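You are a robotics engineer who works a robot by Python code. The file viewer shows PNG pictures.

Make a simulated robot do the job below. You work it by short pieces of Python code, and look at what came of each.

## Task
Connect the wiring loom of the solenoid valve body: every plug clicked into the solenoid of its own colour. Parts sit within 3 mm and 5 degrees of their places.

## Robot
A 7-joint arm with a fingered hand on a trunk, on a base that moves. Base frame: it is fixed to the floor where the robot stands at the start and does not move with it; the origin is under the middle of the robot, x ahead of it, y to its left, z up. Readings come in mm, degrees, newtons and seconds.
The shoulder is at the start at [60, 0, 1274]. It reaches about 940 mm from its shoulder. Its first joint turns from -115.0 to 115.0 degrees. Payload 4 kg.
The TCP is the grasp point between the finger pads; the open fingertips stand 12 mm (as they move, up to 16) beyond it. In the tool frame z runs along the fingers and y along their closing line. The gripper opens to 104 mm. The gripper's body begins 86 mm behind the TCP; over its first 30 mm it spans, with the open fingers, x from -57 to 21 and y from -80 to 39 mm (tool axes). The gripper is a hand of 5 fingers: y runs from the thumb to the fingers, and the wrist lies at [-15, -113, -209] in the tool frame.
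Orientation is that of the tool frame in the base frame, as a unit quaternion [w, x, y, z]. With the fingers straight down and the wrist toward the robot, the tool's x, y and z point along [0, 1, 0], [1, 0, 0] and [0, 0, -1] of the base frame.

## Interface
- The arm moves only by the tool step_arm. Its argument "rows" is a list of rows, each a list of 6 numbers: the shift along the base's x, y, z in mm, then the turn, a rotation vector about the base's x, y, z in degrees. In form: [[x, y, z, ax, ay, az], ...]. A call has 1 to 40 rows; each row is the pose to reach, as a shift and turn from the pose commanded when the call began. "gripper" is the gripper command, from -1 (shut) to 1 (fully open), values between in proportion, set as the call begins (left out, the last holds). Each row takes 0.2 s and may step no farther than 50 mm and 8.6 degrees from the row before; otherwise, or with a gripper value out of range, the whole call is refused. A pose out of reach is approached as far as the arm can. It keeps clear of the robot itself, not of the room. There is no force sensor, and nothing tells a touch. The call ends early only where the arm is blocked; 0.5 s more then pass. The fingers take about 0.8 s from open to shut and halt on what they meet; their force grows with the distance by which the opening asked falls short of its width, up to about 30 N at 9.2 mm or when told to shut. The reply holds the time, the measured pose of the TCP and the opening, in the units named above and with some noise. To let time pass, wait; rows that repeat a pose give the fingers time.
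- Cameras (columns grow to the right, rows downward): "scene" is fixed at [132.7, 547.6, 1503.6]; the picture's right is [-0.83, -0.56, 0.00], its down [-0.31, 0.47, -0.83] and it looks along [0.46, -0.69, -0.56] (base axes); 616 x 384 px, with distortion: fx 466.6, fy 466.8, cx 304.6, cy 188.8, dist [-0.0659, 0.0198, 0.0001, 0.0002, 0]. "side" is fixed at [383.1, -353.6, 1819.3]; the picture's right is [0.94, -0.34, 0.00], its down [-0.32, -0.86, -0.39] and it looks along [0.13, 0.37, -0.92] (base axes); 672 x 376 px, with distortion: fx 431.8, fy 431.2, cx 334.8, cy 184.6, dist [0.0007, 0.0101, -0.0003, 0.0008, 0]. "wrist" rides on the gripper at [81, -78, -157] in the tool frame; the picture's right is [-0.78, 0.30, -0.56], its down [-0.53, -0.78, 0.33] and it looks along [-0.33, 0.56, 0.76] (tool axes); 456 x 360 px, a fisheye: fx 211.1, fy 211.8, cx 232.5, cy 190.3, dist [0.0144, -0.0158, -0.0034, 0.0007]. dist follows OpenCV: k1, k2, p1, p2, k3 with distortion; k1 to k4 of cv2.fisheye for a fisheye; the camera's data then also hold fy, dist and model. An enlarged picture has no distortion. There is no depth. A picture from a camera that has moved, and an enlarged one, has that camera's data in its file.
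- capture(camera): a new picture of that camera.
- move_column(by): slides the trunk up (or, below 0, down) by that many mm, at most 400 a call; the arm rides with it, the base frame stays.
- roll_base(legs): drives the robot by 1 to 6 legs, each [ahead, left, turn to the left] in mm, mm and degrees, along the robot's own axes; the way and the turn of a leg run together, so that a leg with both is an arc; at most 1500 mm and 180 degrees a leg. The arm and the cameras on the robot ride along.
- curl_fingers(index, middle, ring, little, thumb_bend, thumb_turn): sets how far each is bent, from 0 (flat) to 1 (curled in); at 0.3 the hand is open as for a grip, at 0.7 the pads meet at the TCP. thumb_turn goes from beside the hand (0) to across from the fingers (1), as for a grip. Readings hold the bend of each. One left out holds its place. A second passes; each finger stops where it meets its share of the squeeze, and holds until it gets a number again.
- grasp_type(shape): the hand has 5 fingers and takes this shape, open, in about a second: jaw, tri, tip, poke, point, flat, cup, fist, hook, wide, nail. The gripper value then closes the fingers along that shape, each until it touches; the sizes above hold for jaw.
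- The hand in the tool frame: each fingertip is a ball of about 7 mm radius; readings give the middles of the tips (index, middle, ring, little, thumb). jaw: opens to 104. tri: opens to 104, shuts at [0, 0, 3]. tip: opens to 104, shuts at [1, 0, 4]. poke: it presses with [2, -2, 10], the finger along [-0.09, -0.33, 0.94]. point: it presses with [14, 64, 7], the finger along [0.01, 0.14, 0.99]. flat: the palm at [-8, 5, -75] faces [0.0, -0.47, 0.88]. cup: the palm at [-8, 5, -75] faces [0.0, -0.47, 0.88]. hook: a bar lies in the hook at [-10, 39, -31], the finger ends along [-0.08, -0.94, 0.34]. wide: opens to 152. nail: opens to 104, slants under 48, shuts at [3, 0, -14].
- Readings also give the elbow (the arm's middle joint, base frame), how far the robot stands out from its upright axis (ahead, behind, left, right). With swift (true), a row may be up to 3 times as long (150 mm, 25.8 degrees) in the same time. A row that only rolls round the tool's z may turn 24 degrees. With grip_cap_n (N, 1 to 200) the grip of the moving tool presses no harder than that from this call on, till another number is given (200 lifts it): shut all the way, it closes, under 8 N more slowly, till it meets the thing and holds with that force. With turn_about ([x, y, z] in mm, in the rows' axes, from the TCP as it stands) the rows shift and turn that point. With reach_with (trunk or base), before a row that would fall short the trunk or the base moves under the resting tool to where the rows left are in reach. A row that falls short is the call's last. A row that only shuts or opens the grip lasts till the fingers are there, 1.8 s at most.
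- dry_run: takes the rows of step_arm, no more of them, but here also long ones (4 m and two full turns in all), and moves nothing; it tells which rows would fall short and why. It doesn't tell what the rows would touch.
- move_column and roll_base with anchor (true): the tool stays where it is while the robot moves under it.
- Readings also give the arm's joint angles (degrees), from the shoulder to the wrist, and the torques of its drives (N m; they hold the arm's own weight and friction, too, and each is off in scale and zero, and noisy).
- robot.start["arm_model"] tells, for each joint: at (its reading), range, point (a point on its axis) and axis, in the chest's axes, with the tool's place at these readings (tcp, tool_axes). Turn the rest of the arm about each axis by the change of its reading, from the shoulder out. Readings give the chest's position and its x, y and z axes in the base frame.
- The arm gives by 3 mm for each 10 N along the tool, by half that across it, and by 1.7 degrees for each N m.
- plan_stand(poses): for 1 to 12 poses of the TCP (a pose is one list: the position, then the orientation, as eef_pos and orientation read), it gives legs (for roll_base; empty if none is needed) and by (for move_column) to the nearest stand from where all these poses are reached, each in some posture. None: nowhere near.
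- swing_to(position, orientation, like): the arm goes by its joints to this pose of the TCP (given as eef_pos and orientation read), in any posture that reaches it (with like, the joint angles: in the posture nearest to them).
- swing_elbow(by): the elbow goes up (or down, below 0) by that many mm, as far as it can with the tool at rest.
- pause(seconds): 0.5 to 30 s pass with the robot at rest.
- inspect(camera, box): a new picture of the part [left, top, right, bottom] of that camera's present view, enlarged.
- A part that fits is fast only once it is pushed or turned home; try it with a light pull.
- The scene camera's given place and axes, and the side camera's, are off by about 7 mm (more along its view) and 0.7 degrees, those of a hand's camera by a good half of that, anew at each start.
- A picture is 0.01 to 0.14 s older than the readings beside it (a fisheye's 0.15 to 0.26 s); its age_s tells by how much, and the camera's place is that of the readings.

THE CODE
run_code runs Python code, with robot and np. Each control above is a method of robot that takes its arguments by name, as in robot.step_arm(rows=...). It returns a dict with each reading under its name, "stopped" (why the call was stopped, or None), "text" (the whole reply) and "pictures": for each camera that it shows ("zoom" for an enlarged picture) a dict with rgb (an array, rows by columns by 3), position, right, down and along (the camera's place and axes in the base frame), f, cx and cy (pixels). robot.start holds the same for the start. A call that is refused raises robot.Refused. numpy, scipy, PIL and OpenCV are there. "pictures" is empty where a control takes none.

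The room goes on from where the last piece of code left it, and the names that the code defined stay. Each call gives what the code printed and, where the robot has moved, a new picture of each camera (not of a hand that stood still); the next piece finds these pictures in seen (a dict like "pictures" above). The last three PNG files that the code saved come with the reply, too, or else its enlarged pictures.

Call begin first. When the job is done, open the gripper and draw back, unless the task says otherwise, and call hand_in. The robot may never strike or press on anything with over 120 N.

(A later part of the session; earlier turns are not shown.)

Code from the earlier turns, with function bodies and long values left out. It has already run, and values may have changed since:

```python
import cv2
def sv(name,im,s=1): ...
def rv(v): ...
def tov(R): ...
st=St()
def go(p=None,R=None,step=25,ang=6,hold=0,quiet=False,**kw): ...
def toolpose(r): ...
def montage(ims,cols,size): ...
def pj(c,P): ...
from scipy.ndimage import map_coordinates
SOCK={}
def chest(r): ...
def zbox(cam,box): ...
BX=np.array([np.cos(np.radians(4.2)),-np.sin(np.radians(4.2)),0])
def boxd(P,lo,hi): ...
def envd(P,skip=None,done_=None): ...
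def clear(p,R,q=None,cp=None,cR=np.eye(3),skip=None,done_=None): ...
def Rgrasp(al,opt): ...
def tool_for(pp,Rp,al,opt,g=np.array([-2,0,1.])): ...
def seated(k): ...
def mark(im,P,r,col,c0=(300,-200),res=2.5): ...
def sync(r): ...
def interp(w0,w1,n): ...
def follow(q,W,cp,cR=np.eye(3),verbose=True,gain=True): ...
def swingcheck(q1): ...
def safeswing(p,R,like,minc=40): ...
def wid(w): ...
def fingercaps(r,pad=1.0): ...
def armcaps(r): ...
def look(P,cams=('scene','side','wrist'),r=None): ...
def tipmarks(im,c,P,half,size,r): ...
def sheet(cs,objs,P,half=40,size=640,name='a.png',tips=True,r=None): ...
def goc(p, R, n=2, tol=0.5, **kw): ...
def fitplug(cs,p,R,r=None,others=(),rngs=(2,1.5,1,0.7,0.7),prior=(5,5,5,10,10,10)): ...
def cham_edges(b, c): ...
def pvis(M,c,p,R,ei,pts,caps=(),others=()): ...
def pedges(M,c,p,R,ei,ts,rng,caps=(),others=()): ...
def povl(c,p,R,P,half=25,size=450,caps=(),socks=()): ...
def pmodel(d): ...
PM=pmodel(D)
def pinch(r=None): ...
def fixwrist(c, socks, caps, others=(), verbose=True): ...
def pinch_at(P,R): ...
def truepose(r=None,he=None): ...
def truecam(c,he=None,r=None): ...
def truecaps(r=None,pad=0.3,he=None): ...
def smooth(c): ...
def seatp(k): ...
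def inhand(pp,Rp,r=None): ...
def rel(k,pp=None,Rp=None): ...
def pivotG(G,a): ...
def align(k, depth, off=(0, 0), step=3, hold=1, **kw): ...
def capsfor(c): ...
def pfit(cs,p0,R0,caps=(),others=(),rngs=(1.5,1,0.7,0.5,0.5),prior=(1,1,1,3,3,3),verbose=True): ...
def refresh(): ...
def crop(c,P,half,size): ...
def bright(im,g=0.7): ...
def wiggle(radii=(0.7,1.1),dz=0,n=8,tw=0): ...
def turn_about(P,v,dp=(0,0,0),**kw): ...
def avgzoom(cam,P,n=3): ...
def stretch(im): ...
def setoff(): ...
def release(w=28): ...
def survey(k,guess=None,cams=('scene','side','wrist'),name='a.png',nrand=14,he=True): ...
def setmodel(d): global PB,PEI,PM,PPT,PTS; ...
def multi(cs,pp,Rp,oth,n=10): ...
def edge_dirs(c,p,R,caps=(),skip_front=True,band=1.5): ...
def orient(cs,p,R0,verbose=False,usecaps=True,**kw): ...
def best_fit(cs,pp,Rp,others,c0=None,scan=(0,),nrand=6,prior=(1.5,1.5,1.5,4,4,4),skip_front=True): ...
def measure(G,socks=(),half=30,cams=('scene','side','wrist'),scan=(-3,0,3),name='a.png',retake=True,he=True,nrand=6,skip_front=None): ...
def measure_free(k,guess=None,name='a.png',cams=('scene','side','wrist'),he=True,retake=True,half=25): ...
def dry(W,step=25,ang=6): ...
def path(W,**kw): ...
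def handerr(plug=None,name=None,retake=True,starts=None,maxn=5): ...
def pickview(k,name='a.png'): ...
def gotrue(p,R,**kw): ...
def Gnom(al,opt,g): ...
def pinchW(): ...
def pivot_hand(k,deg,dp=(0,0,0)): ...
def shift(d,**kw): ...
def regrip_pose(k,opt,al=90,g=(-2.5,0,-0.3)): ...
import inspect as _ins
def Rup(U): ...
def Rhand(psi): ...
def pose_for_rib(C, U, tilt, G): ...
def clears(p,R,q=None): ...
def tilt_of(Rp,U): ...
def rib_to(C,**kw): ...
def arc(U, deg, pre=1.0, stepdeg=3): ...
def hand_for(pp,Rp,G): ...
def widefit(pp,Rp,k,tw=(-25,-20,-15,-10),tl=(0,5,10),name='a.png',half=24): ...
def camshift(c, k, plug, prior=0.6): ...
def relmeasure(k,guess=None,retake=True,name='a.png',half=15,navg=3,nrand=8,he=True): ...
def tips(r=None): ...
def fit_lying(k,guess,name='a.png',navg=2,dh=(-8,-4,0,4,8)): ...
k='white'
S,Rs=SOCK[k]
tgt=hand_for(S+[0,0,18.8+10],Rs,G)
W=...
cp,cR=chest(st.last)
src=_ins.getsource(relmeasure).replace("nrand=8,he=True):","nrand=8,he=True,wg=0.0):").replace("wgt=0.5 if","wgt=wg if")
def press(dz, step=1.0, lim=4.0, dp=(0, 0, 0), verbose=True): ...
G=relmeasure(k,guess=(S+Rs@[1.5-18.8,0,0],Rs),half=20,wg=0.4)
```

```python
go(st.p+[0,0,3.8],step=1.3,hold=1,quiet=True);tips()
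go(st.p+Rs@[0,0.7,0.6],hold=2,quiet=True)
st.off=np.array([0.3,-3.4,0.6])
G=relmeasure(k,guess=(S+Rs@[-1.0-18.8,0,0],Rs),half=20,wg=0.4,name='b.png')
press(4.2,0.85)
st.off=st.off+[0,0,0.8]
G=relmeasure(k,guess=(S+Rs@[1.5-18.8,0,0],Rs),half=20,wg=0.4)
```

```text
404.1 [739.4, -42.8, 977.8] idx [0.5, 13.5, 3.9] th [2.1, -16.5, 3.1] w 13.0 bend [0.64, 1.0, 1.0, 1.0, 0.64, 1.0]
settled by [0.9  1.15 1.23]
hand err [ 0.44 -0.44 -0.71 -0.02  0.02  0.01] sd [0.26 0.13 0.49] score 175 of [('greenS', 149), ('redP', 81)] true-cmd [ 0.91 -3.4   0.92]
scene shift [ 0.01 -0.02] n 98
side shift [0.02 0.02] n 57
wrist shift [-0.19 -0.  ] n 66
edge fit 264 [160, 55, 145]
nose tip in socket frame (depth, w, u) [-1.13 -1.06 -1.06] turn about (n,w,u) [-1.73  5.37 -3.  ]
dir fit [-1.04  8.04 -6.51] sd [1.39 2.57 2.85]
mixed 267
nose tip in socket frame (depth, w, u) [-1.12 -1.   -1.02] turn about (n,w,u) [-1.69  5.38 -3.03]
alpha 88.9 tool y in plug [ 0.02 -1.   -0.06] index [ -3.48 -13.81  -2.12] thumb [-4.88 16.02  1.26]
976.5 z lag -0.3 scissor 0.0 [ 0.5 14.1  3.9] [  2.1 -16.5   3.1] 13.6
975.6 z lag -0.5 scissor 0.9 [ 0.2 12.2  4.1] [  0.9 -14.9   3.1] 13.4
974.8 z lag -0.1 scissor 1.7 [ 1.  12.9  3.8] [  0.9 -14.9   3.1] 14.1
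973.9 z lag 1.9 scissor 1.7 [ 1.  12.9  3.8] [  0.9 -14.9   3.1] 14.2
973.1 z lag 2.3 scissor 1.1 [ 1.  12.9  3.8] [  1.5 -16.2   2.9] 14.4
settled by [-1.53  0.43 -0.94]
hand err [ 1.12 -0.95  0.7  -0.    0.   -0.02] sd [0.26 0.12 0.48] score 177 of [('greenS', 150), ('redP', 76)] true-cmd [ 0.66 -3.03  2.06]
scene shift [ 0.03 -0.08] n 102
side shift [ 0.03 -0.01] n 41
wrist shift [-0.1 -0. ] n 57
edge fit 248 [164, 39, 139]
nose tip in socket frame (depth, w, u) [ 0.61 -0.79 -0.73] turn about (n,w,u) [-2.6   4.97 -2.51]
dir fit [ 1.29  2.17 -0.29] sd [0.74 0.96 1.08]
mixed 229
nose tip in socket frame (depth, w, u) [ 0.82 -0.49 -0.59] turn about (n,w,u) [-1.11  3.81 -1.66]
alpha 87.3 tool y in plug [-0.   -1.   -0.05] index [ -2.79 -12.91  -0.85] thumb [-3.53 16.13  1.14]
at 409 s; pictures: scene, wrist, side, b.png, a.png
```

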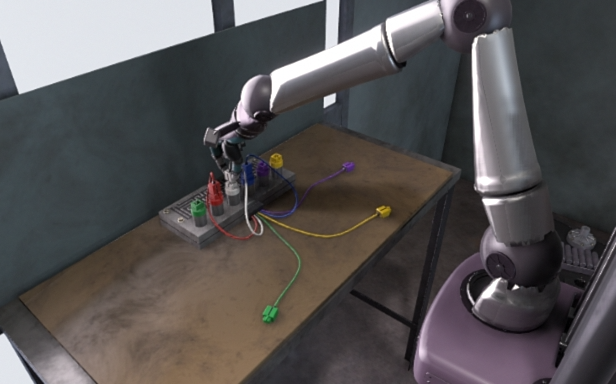

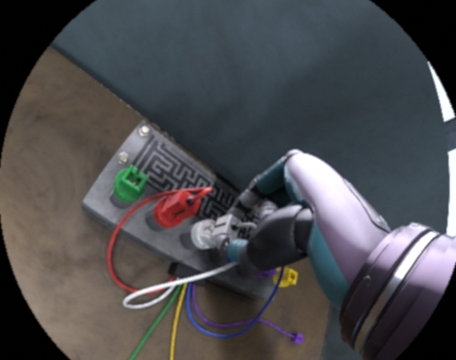

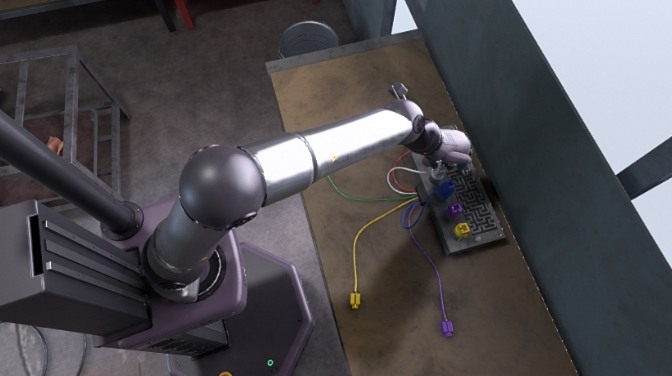

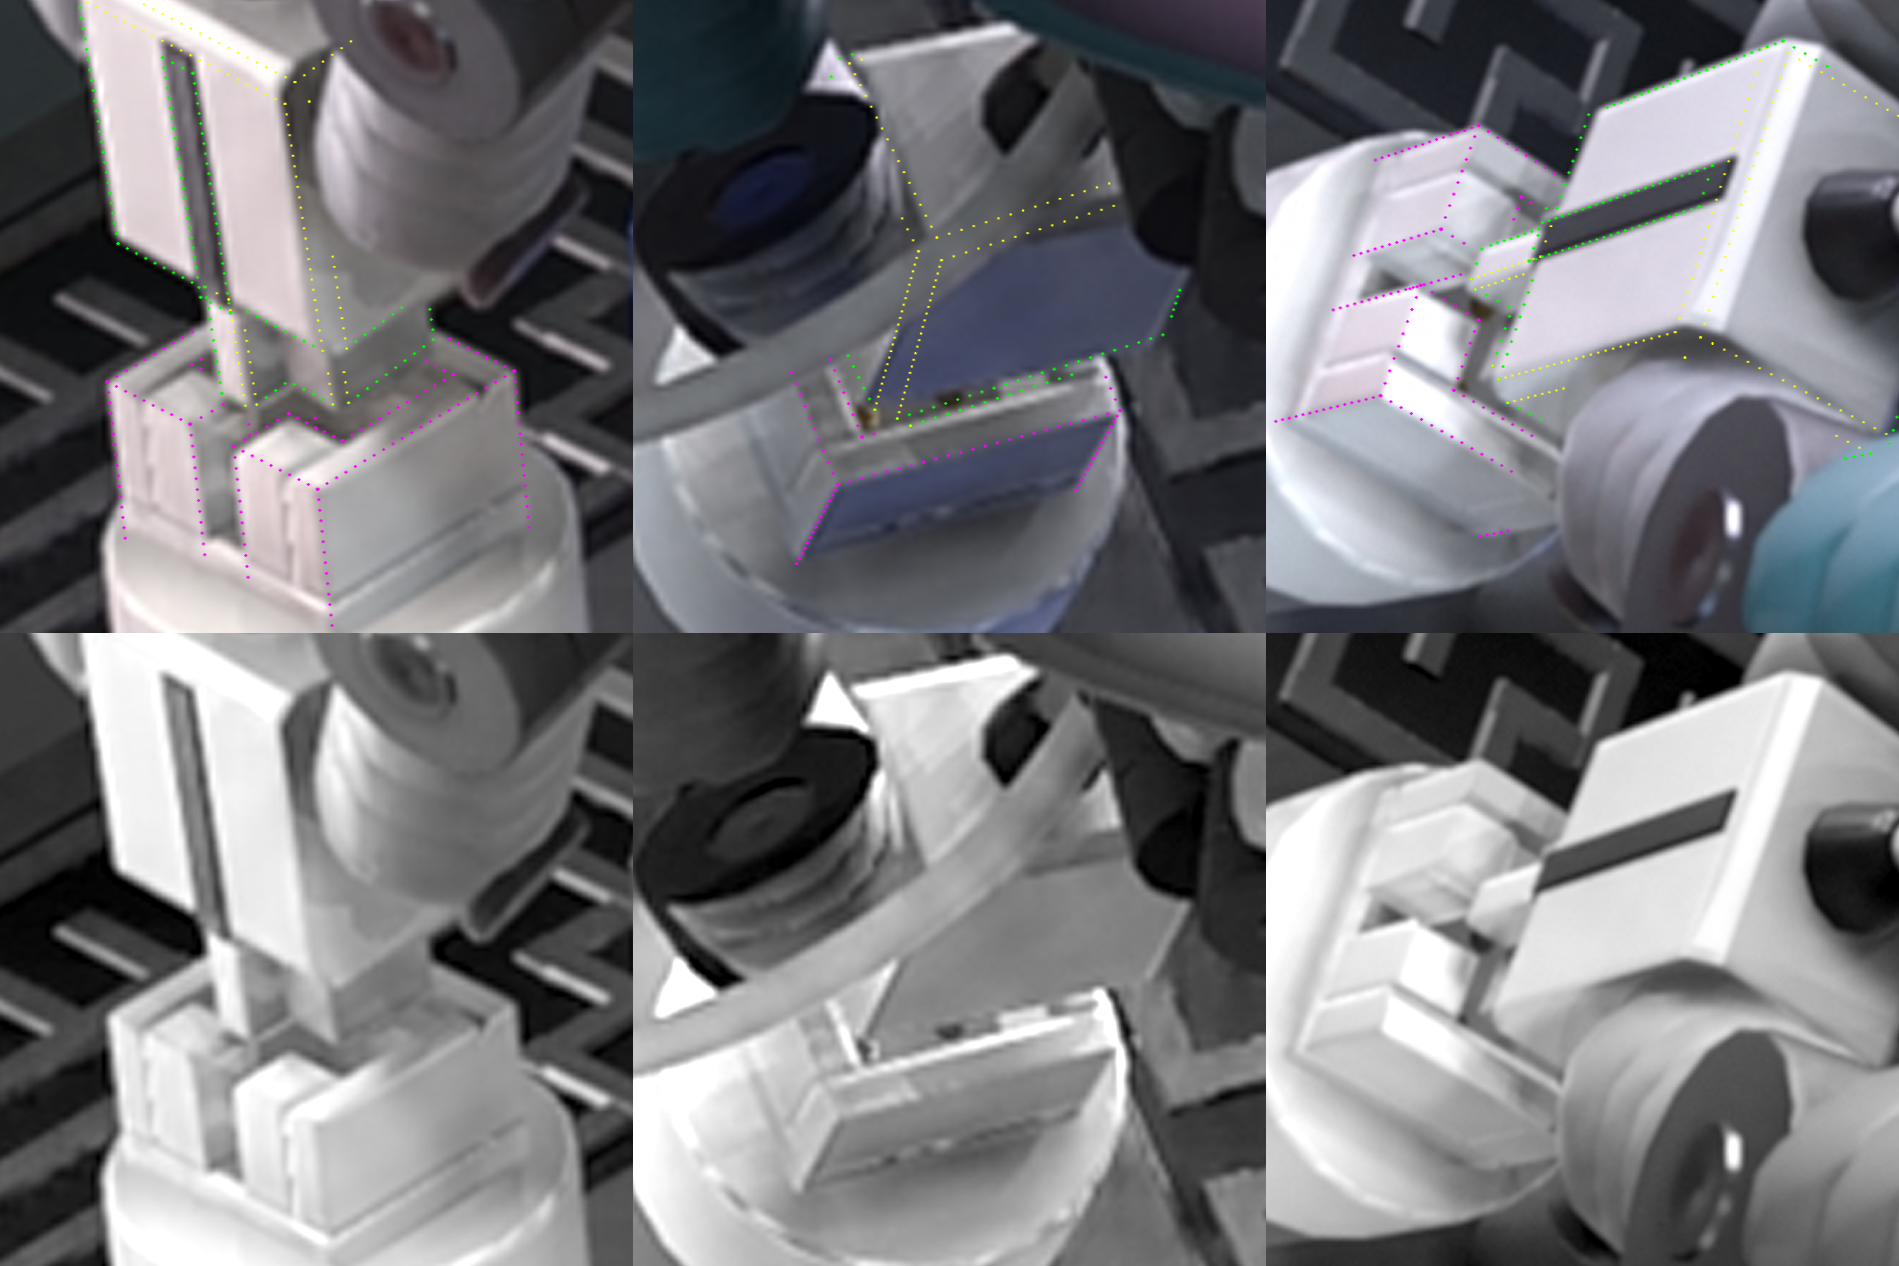

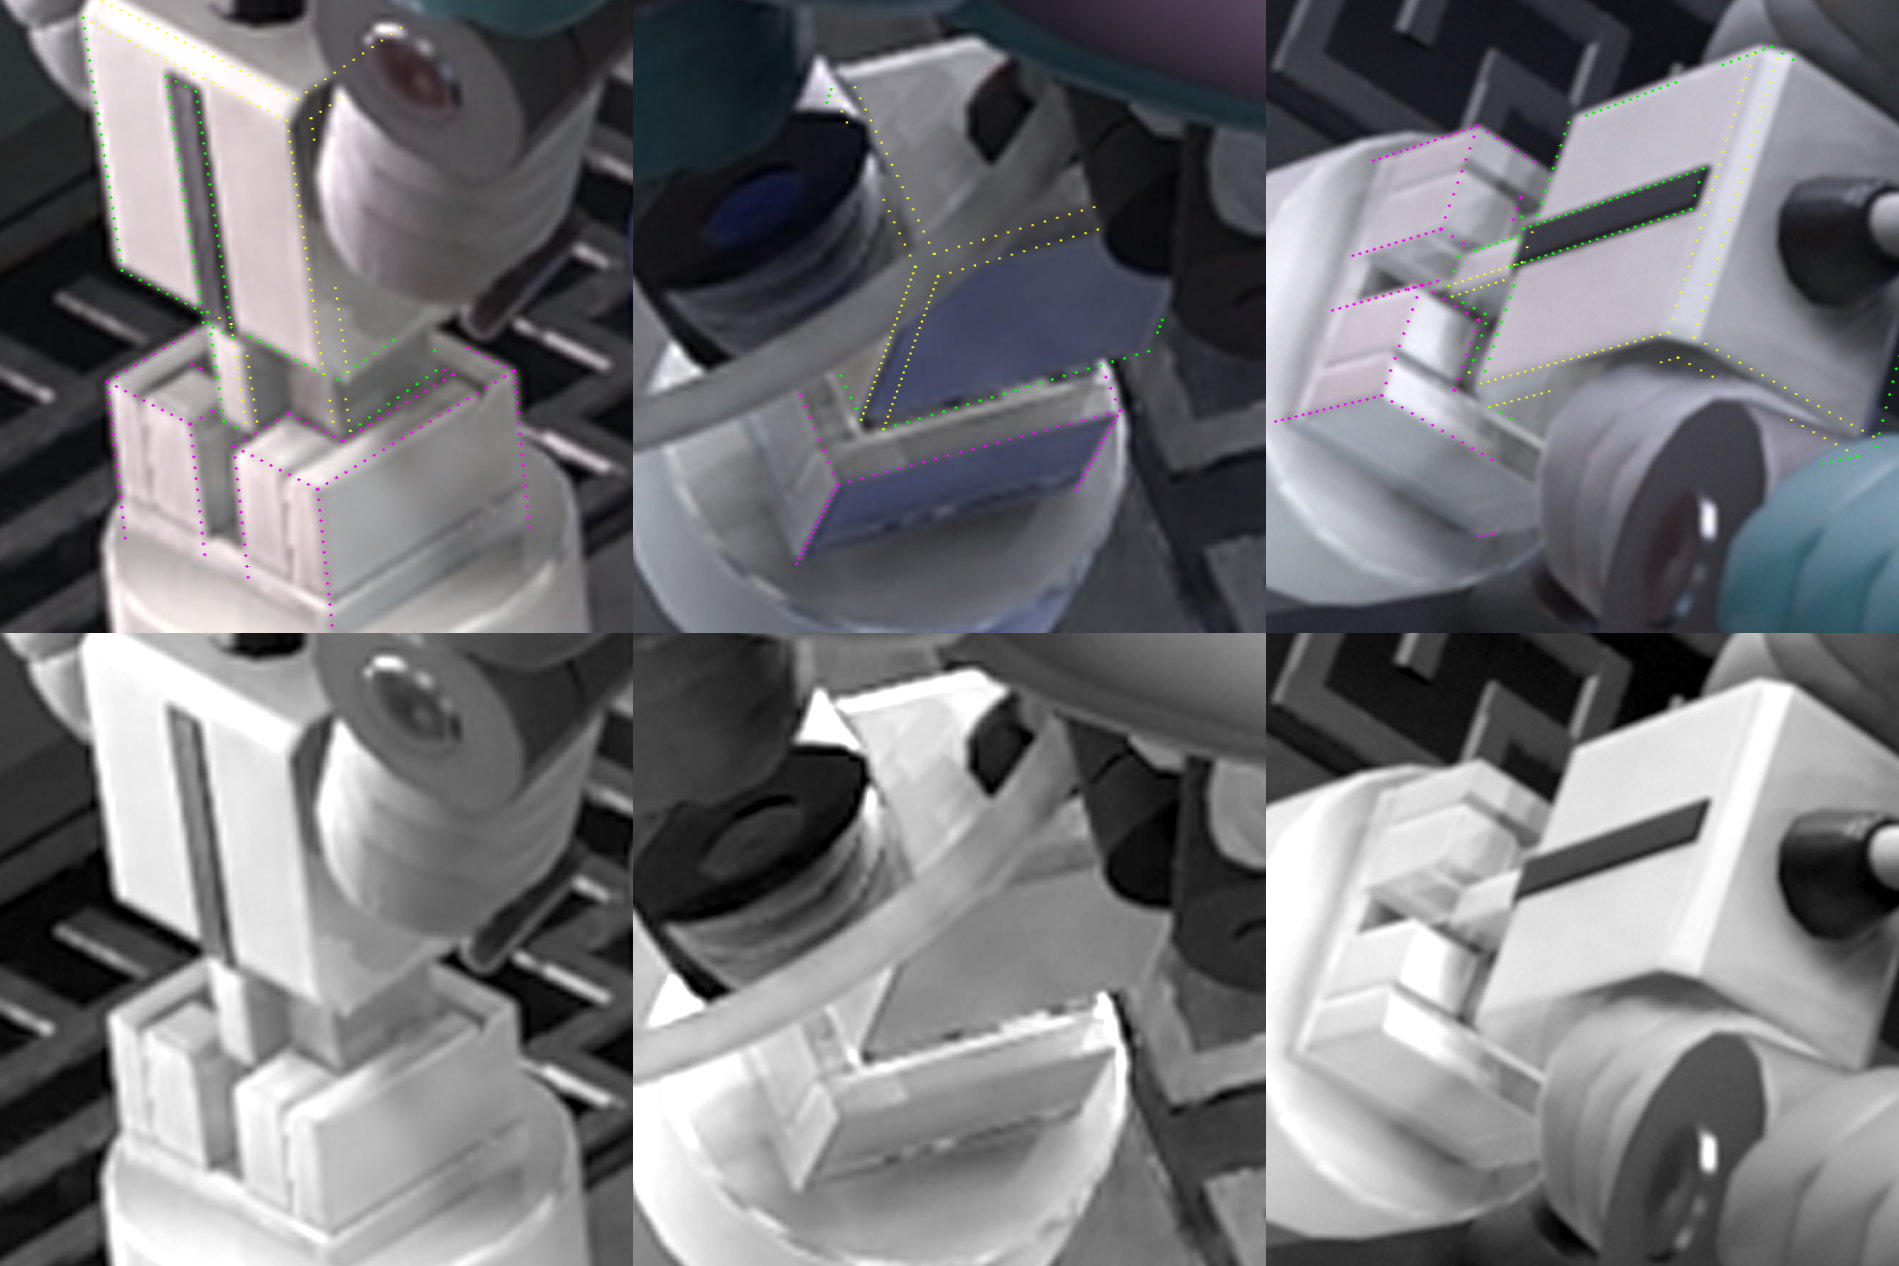

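```python
def realign(k,depth,off,rot=(0,0,0),up=1.5):
    # like align, with a wanted turn, and always arriving from above
    pp,Rp=st.plug;S,Rs=SOCK[k];p,R=truepose();Rd=Rs@rv(rot);Q=Rd@Rp.T
    pd=S+Rs@[depth,off[0],off[1]]-Rd@[18.8,0,0];pn=pd+Q@(p-pp);print('move',pn-p,tov(Q));tp=st.p+(pn-p)
    go(tp+[0,0,up],Q@st.R,step=2,ang=2,hold=1,quiet=True);go(tp,step=0.75,hold=2,quiet=True);st.plug=(pd,Rd)
go(st.p+[0,0,6],step=1.5,hold=1,quiet=True);go(st.p+[0,0,-1.5],step=0.75,hold=2,quiet=True);tips()
st.off=np.array([0.6,-3.2,0.8])
G=relmeasure(k,guess=(S+Rs@[-2-18.8,0,0.6],Rs@rv([-1,4,-2])),half=20,wg=0.4,name='b.png');setoff()
realign(k,-1.0,(0.3,0.3),rot=(0,-1,0.5))
G=relmeasure(k,half=20,wg=0.4);setoff()
```

```text
411.0 [738.8, -42.1, 978.7] idx [0.0, 12.9, 3.6] th [2.0, -15.9, 3.0] w 14.0 bend [0.64, 1.0, 1.0, 1.0, 0.64, 1.0]
settled by [ 1.96 -0.56 -0.25]
hand err [-0.53 -0.49 -0.48  0.02  0.01  0.  ] sd [0.17 0.11 0.34] score 235 of [('greenS', 151), ('redP', 77), ('whiteS', 67)] true-cmd [ 0.71 -3.27  0.37]
scene shift [ 0.03 -0.01] n 105
side shift [-0.08  0.07] n 68
wrist shift [-0.05  0.01] n 69
edge fit 252 [168, 36, 141]
nose tip in socket frame (depth, w, u) [-1.6  -0.41  0.59] turn about (n,w,u) [ 0.61  1.78 -1.89]
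dir fit [ 5.77 -2.12  2.37] sd [0.53 0.75 0.87]
mixed 241
nose tip in socket frame (depth, w, u) [-1.54  0.13  0.87] turn about (n,w,u) [ 2.59  0.22 -0.23]
alpha 83.8 tool y in plug [-0.03 -1.    0.02] index [ -3.85 -13.08  -1.32] thumb [-3.33 15.75  0.28]
offset true - commanded [ 0.71 -3.27  0.37]
move [ 0.12 -1.13 -0.57] [1.28 0.62 2.59]
settled by [0.94 0.83 0.49]
hand err [ 0.68 -1.89  0.48 -0.03  0.02  0.03] sd [0.27 0.12 0.51] score 182 of [('greenS', 150), ('redP', 85)] true-cmd [ 0.98 -2.95  0.94]
scene shift [ 0.03 -0.05] n 99
side shift [0.05 0.05] n 60
wrist shift [-0.26  0.04] n 65
edge fit 276 [179, 48, 141]
nose tip in socket frame (depth, w, u) [-1.22 -0.71 -0.25] turn about (n,w,u) [-4.73 -0.1  -0.14]
dir fit [-1.88  1.08 -1.41] sd [1.33 2.11 2.16]
mixed 276
nose tip in socket frame (depth, w, u) [-1.23 -0.7  -0.25] turn about (n,w,u) [-4.74 -0.09 -0.14]
alpha 84.5 tool y in plug [-0.03 -1.   -0.07] index [ -4.15 -13.98  -1.91] thumb [-3.12 16.05  1.37]
offset true - commanded [ 0.98 -2.95  0.94]
at 413 s; pictures: scene, wrist, side, b.png, a.png
```

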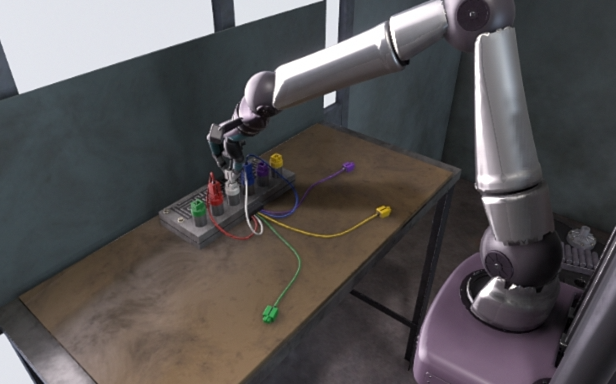

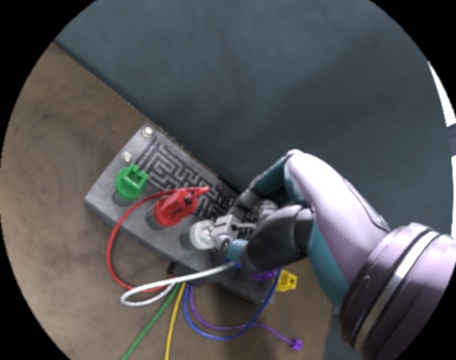

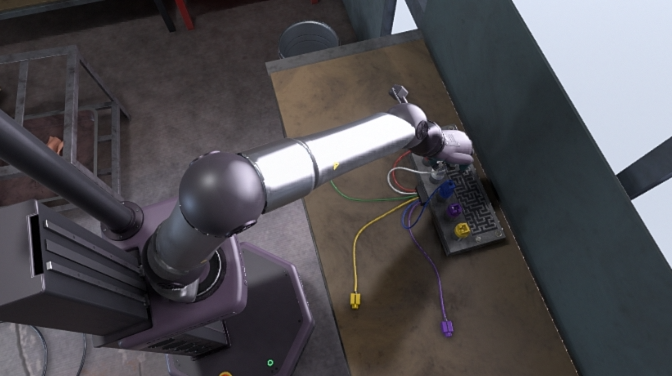

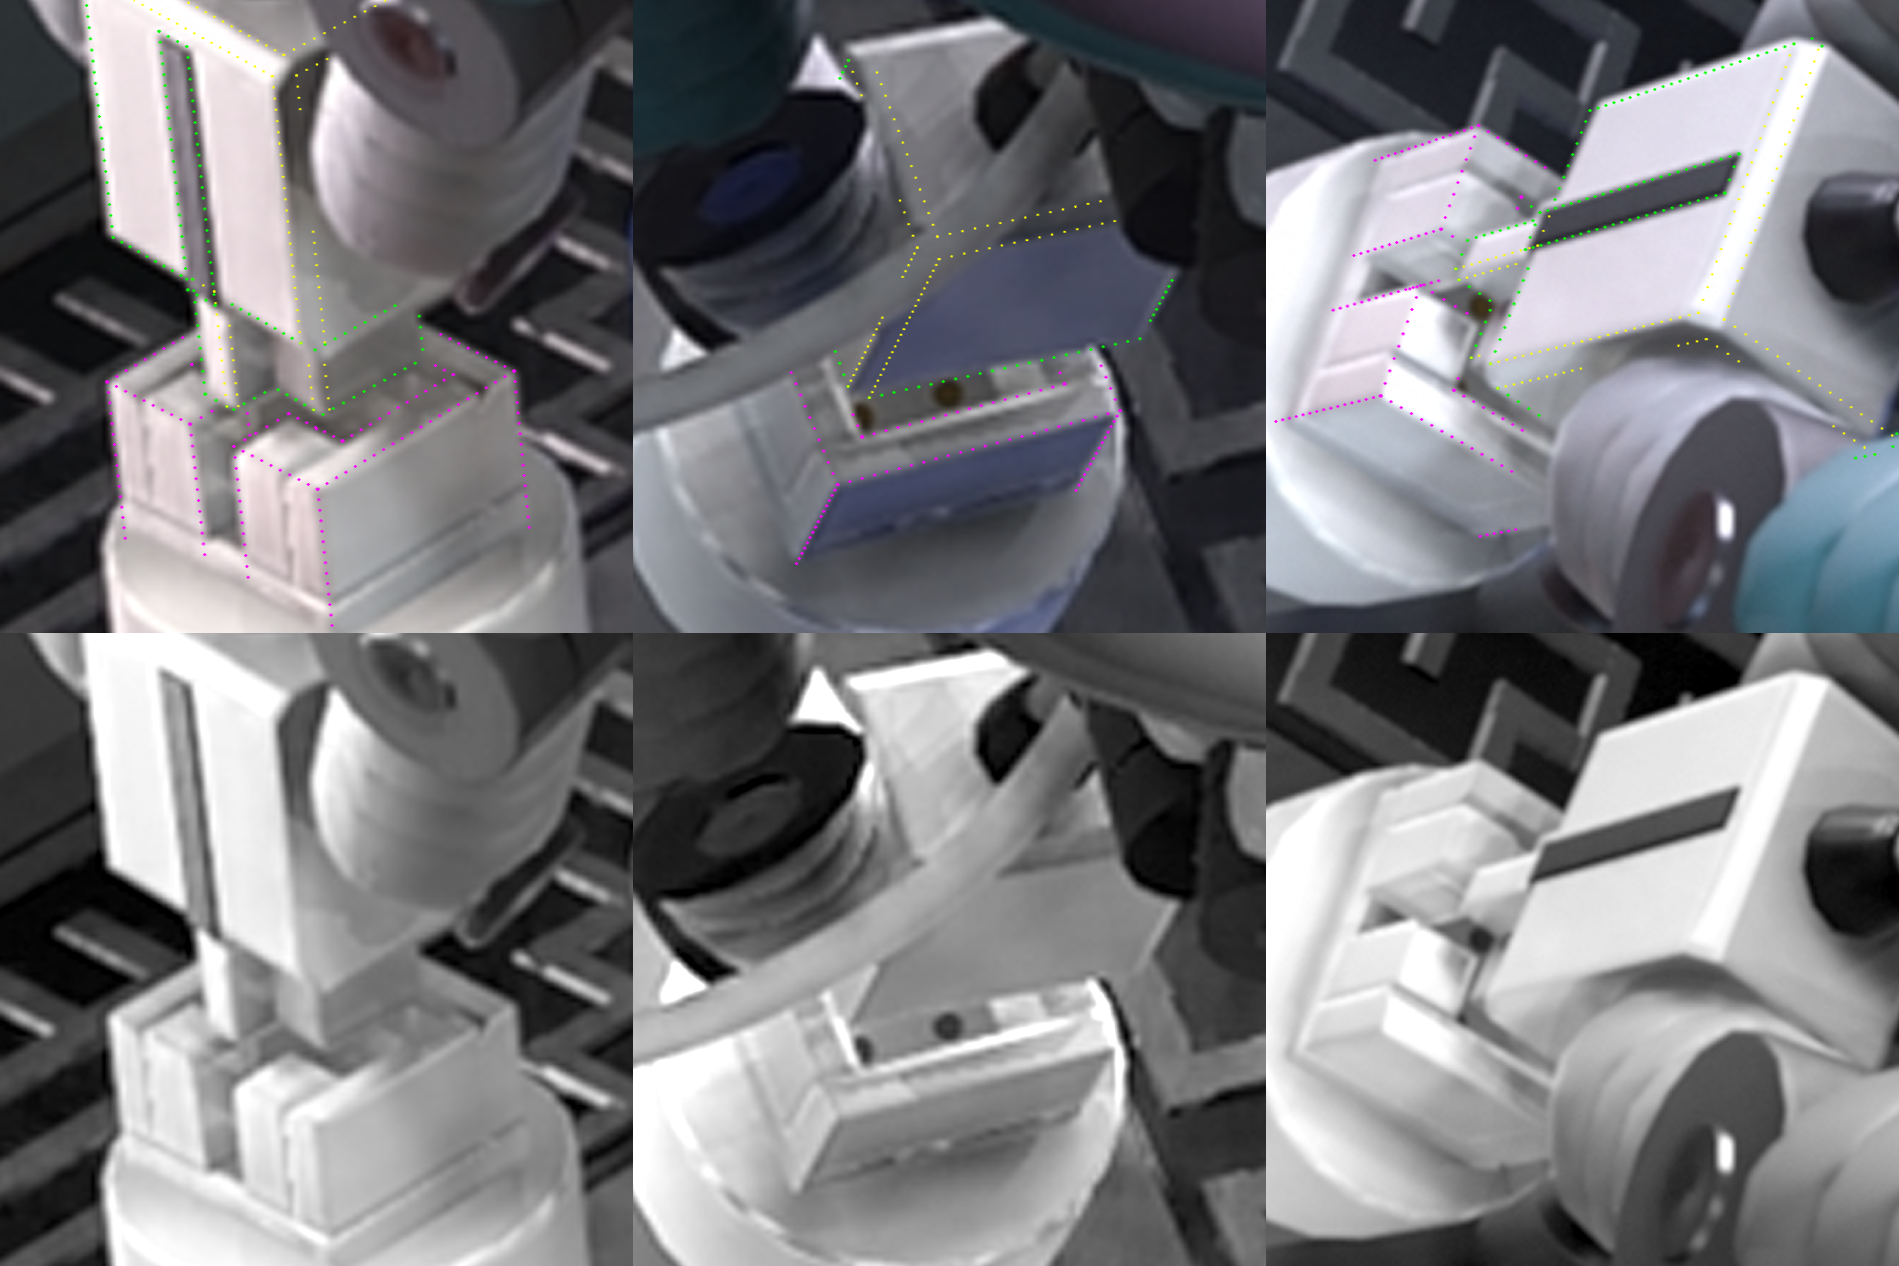

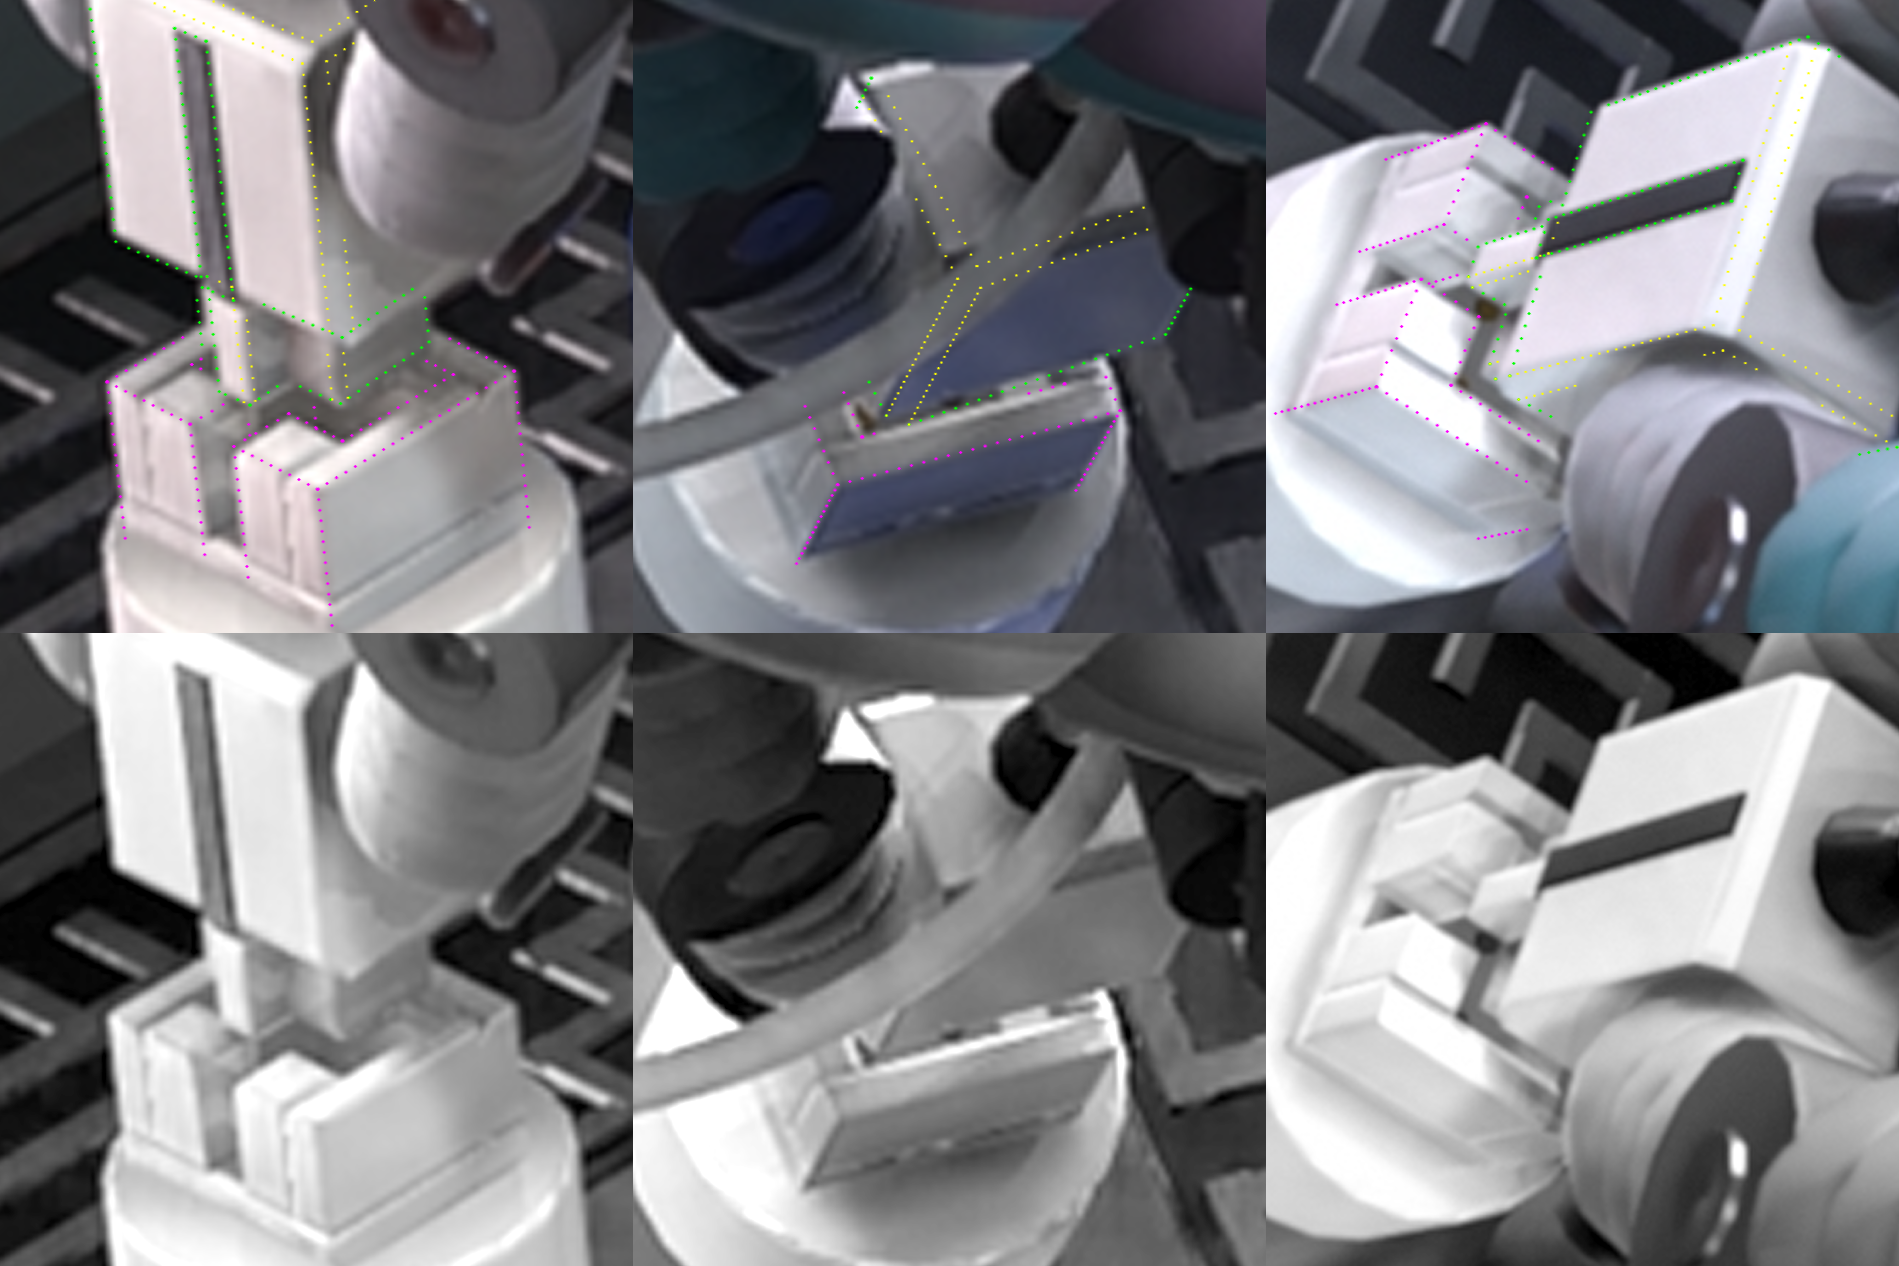

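```python
P=S+[0,0,10]
cside=avgzoom('side',P,6);cscene=avgzoom('scene',P,4)
def rect_view(c,P0,ax,ay,half=16,n=640):
    t=np.linspace(-half,half,n);X,Y=np.meshgrid(t,t);Q=P0+X[...,None]*ax+Y[...,None]*ay
    uv=pj(c,Q.reshape(-1,3)).reshape(n,n,2).astype(np.float32);return cv2.remap(c['rgb'],uv[...,0],uv[...,1],cv2.INTER_CUBIC)
def gridon(im,half,xs,ys,col=(255,0,0)):
    im=im.copy();n=im.shape[0]
    for x in xs:
        for y in range(0,n,8): cv2.circle(im,(int((x+half)/(2*half)*n),y),1,col,-1)
    for y in ys:
        for x in range(0,n,8): cv2.circle(im,(x,int((y+half)/(2*half)*n)),1,col,-1)
    return im
cw=st.rcs[-1];d=-1.5;ims=[]
for c in (cside,cw,cscene):
    for h,xs,ys in ((7.86-d,(-9.95,9.95),(-7.65,7.65)),(29.8-d,(-9.95,9.95),(-7.65,7.65))):
        ims.append(gridon(stretch(rect_view(c,S+[0,0,h],-Rs[:,1],-Rs[:,2])),16,xs,ys))
sv('a.png',montage([ims[i] for i in (0,2,4,1,3,5)],3,640))
R_,sd,rms=orient([smooth(cscene),smooth(cside),cw],*st.plug,verbose=True,skip_front=False);print(tov(Rs.T@R_),sd,rms)
```

```text
scene n [  0. -10.   7.] w 0.46 r -0.36
scene n [ 0. 10.  7.] w 0.02 r 0.13
scene w [-10.   0.   7.] w 0.19 r -0.26
scene w [10.  0.  7.] w 0.35 r 1.41
scene n [1. 0. 8.] w 0.55 r 0.18
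side w [-10.   0.  -7.] w 0.11 r -3.26
side w [10.  0. -7.] w 0.20 r 4.35
wrist n [  0. -10.   7.] w 0.43 r -0.04
wrist w [-10.   0.  -7.] w 0.25 r -0.37
wrist w [-10.   0.   7.] w 0.26 r -0.60
wrist w [10.  0.  7.] w 0.63 r 0.04
wrist n [1. 0. 8.] w 0.46 r 0.06
[-2.08  1.5  -1.86] [1.3  2.15 2.18] 0.5657799699610442
at 413 s; pictures: a.png
```

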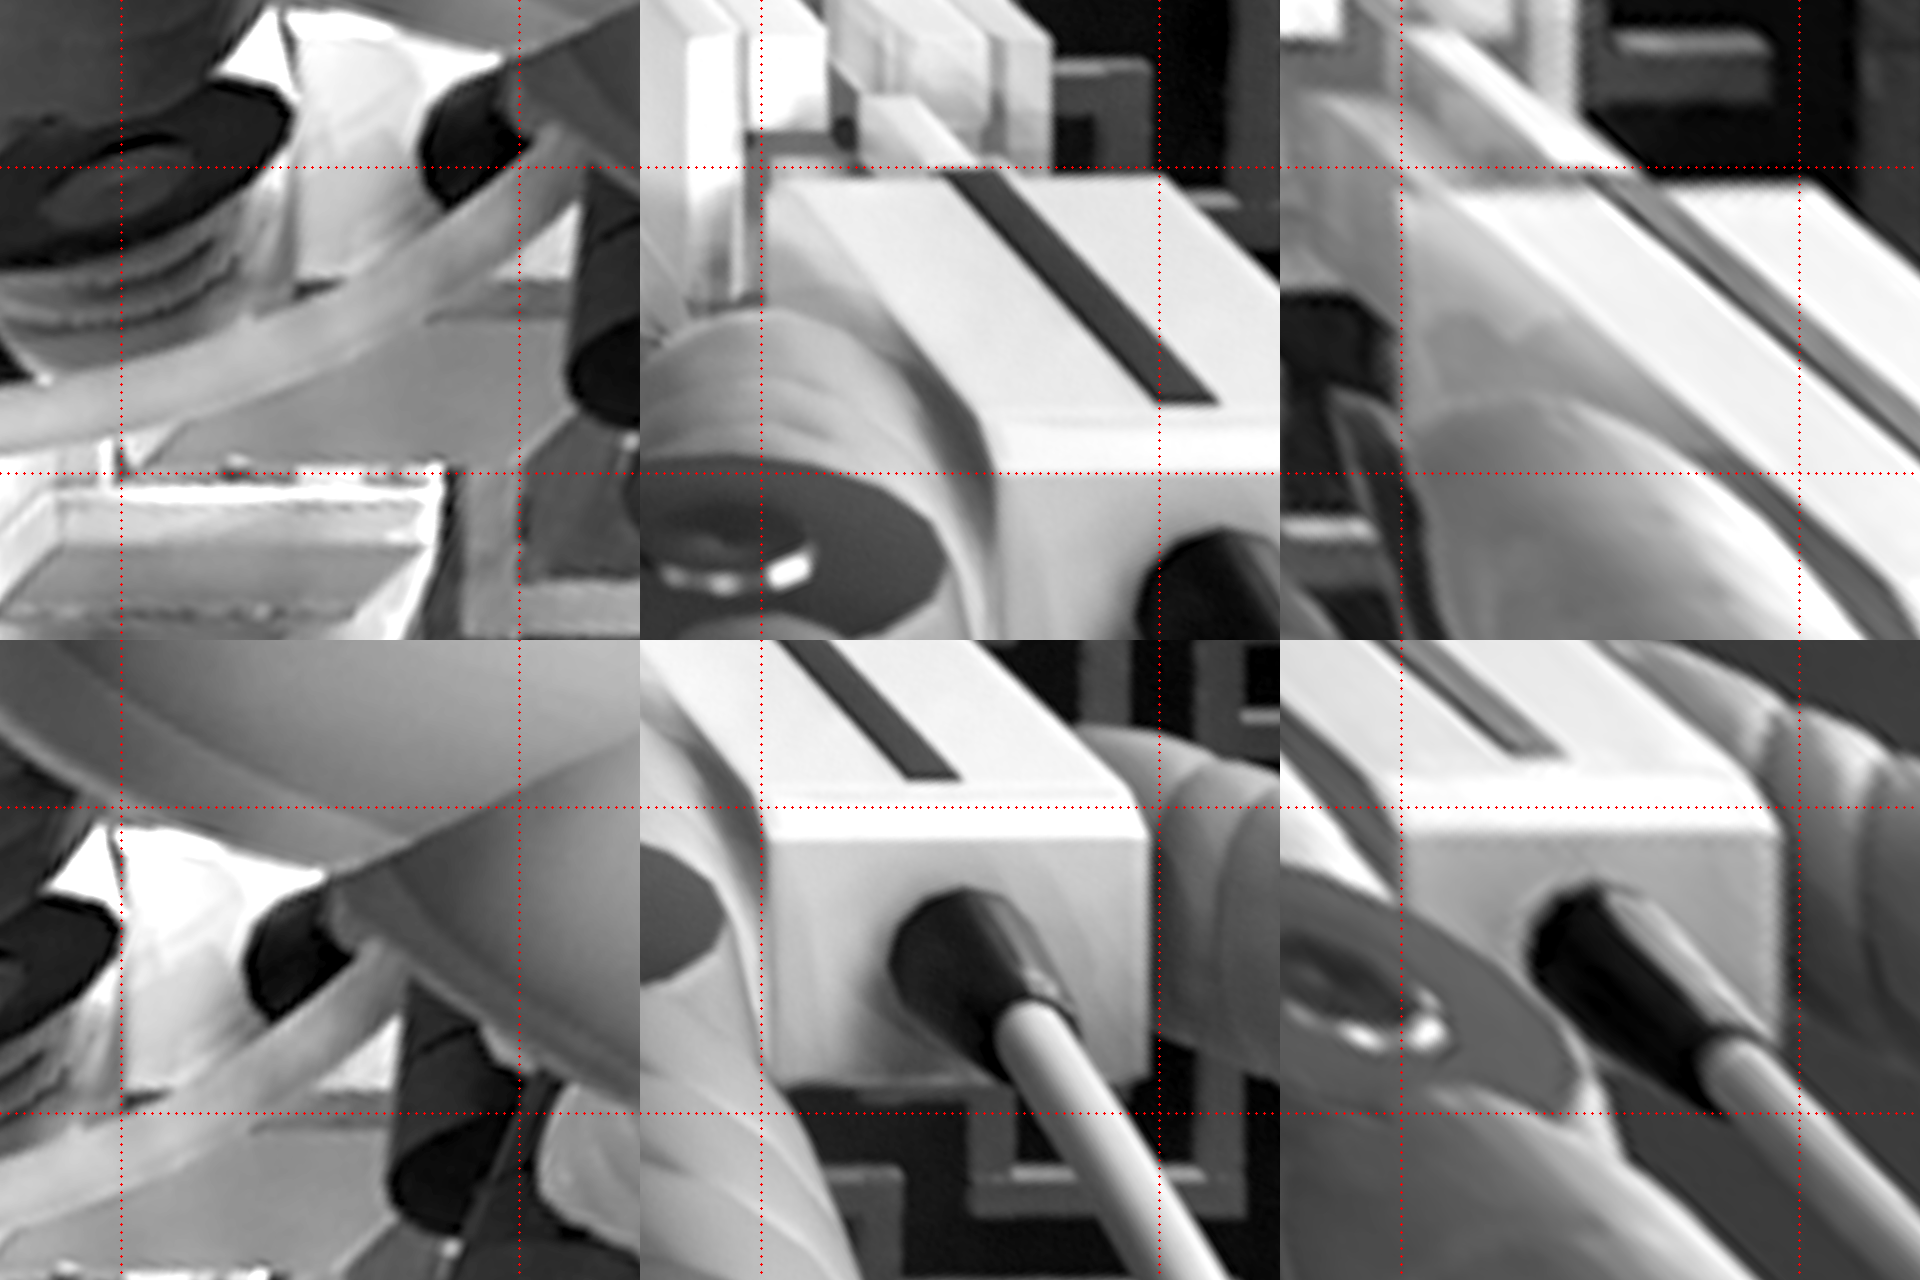

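```python
print({k_:(np.array(v).shape if hasattr(v,'__len__') else v) for k_,v in PM.items()})
print(np.array(PM['E'])[-6:],PM['B'])
```

```text
{'E': (76, 2, 3), 'N': (76, 2, 3), 'I': (76,), 'B': (4, 2, 3)}
[[[ 9.47 -1.03  7.85]
  [18.18 -1.03  7.85]]

 [[ 9.47  1.03  7.85]
  [18.18  1.03  7.85]]

 [[-9.03 -1.3   8.1 ]
  [10.27 -1.3   8.1 ]]

 [[10.27 -1.3   8.1 ]
  [10.27  1.3   8.1 ]]

 [[10.27  1.3   8.1 ]
  [-9.03  1.3   8.1 ]]

 [[-9.03  1.3   8.1 ]
  [-9.03 -1.3   8.1 ]]] [array([[-10.97,  -9.95,  -7.65],
       [ 10.97,   9.95,   7.65]]), array([[ 8.97, -6.16, -4.54],
       [18.83,  6.16,  4.54]]), array([[ 8.97, -1.53,  0.  ],
       [18.68,  1.53,  7.85]]), array([[-16.98,  -3.  ,  -3.  ],
       [-10.97,   3.  ,   3.  ]])]
at 413 s; pictures: none, as the robot has not moved
```

```python
def stripe_ends(c,pp,Rp):
    # image points of the middles of the stripe's two ends
    g=cv2.GaussianBlur(c['rgb'].astype(np.float32).max(2),(0,0),0.6)
    def samp(n,w): 
        N,Wv=np.meshgrid(n,w,indexing='ij');uv=pj(c,pp+np.c_[N.ravel(),Wv.ravel(),np.full(N.size,8.1)]@Rp.T);return map_coordinates(g,[uv[:,1],uv[:,0]],order=1,mode='nearest').reshape(N.shape)
    ws=np.arange(-3.6,3.61,0.05);cen=[];wid_=[];ns=np.arange(-6.5,8.1,1.0)
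    for n0 in ns:
        pr=samp(np.arange(n0-.5,n0+.51,.25),ws).mean(0);d=np.gradient(cv2.GaussianBlur(pr[None],(0,0),2.5)[0]);best=None
        for wdt in range(42,66):
            s=-d[:-wdt]+d[wdt:];j=s.argmax()
            if best is None or s[j]>best[0]: best=(s[j],j,j+wdt)
        def cg(j,sg): 
            a=np.arange(max(0,j-9),min(len(d),j+10));v=np.clip(sg*d[a]-0.3*abs(d[j]),0,None);return (ws[a]*v).sum()/max(v.sum(),1e-9)
        l,r_=cg(best[1],-1),cg(best[2],1);cen.append((l+r_)/2);wid_.append(r_-l)
    A=np.polyfit(ns,cen,1);res=np.array(cen)-np.polyval(A,ns);ok=abs(res)<max(0.08,2*np.median(abs(res)));A=np.polyfit(ns[ok],np.array(cen)[ok],1)
    out=[]
    for n0,sg in ((-9.03,-1),(10.27,1)):
        nn=np.arange(n0-2.5,n0+2.5,0.05);pr=samp(nn,np.polyval(A,n0)+np.arange(-.6,.61,.15)).mean(1);d=sg*np.gradient(cv2.GaussianBlur(pr[None],(0,0),2.5)[0]);j=d[4:-4].argmax()+4
        a=np.arange(max(0,j-9),min(len(d),j+10));v=np.clip(d[a]-0.3*d[j],0,None);out.append((nn[a]*v).sum()/v.sum())
    e=((out[1]-out[0])-19.3)/2
    return [pj(c,pp+Rp@[n,np.polyval(A,n),8.1])[0] for n in (out[0]+e,out[1]-e)],np.median(wid_),out[1]-out[0]
def stripe_pose(k,cs=None,verbose=True):
    cs=[c for c in (cs or st.rcs)];pp,Rp=st.plug;S,Rs=SOCK[k];obs=[]
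    for c in cs:
        v=(c['position']-pp)@Rp;v/=np.linalg.norm(v)
        if v[2]<0.15: continue
        E,wd,ln=stripe_ends(c,pp,Rp);obs.append((c,E))
        if verbose:
            sc=c['f']/((pp-c['position'])@c['along']);print(c['cam'],'ends (mm in picture from mouth)',(np.array(E)-pj(c,S)[0])/sc,'width %.2f len %.2f'%(wd,ln))
    if len(obs)<2: return
    def pose(x): R=rv(Rs@np.r_[0,x[3:]])@Rp;return pp+Rs@x[:3],R
    def f(x):
        p,R=pose(x);return np.concatenate([((pj(c,p+np.array([[-9.03,0,8.1],[10.27,0,8.1]])@R.T)-np.array(E))/(c['f']/((p-c['position'])@c['along']))).ravel() for c,E in obs]+[x[3:]*0.02])
    from scipy.optimize import least_squares
    o=least_squares(f,np.zeros(5));print('stripe fit rms %.2f'%np.sqrt((o.fun**2).mean()),end=' ');rel(k,*pose(o.x));return pose(o.x)
stripe_pose(k)
go(st.p+Rs@[0,0.8,0.7],hold=3,quiet=True)
st.plug=(st.plug[0]+Rs@[0,0.8,0.7],Rs@rv([-1,1,-1.5]))
G=relmeasure(k,half=20,wg=0.5);stripe_pose(k)
```

```text
scene ends (mm in picture from mouth) [[ -8.16 -20.75]
 [ -6.34  -4.47]] width 2.95 len 19.59
wrist ends (mm in picture from mouth) [[11.52 -8.76]
 [-0.15 -5.31]] width 2.82 len 19.58
stripe fit rms 0.03 nose tip in socket frame (depth, w, u) [-0.42 -1.12 -0.79] turn about (n,w,u) [-4.74 -0.19  0.12]
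settled by [ 1.09 -1.91 -0.47]
hand err [ 0.42  0.67  1.09  0.01  0.01 -0.01] sd [0.27 0.12 0.5 ] score 185 of [('greenS', 153), ('redP', 83)] true-cmd [ 1.4  -3.08  0.59]
scene shift [ 0.03 -0.02] n 102
side shift [-0.    0.08] n 62
wrist shift [-0.36  0.03] n 63
edge fit 269 [173, 47, 142]
nose tip in socket frame (depth, w, u) [-0.9  -0.64 -0.36] turn about (n,w,u) [-5.01  1.37 -0.27]
dir fit [-2.26  3.17 -2.59] sd [1.24 2.09 2.16]
mixed 270
nose tip in socket frame (depth, w, u) [-0.87 -0.66 -0.38] turn about (n,w,u) [-5.03  1.37 -0.27]
alpha 85.9 tool y in plug [-0.02 -1.   -0.07] index [ -4.1  -13.74  -1.82] thumb [-3.2  16.28  1.64]
scene ends (mm in picture from mouth) [[ -8.39 -19.91]
 [ -6.39  -3.93]] width 2.95 len 19.60
wrist ends (mm in picture from mouth) [[10.76 -8.77]
 [-0.54 -5.12]] width 2.83 len 19.50
stripe fit rms 0.01 nose tip in socket frame (depth, w, u) [-0.09 -1.09 -0.83] turn about (n,w,u) [-5.03  1.21 -0.19]
at 414 s; pictures: scene, wrist, side, a.png
```

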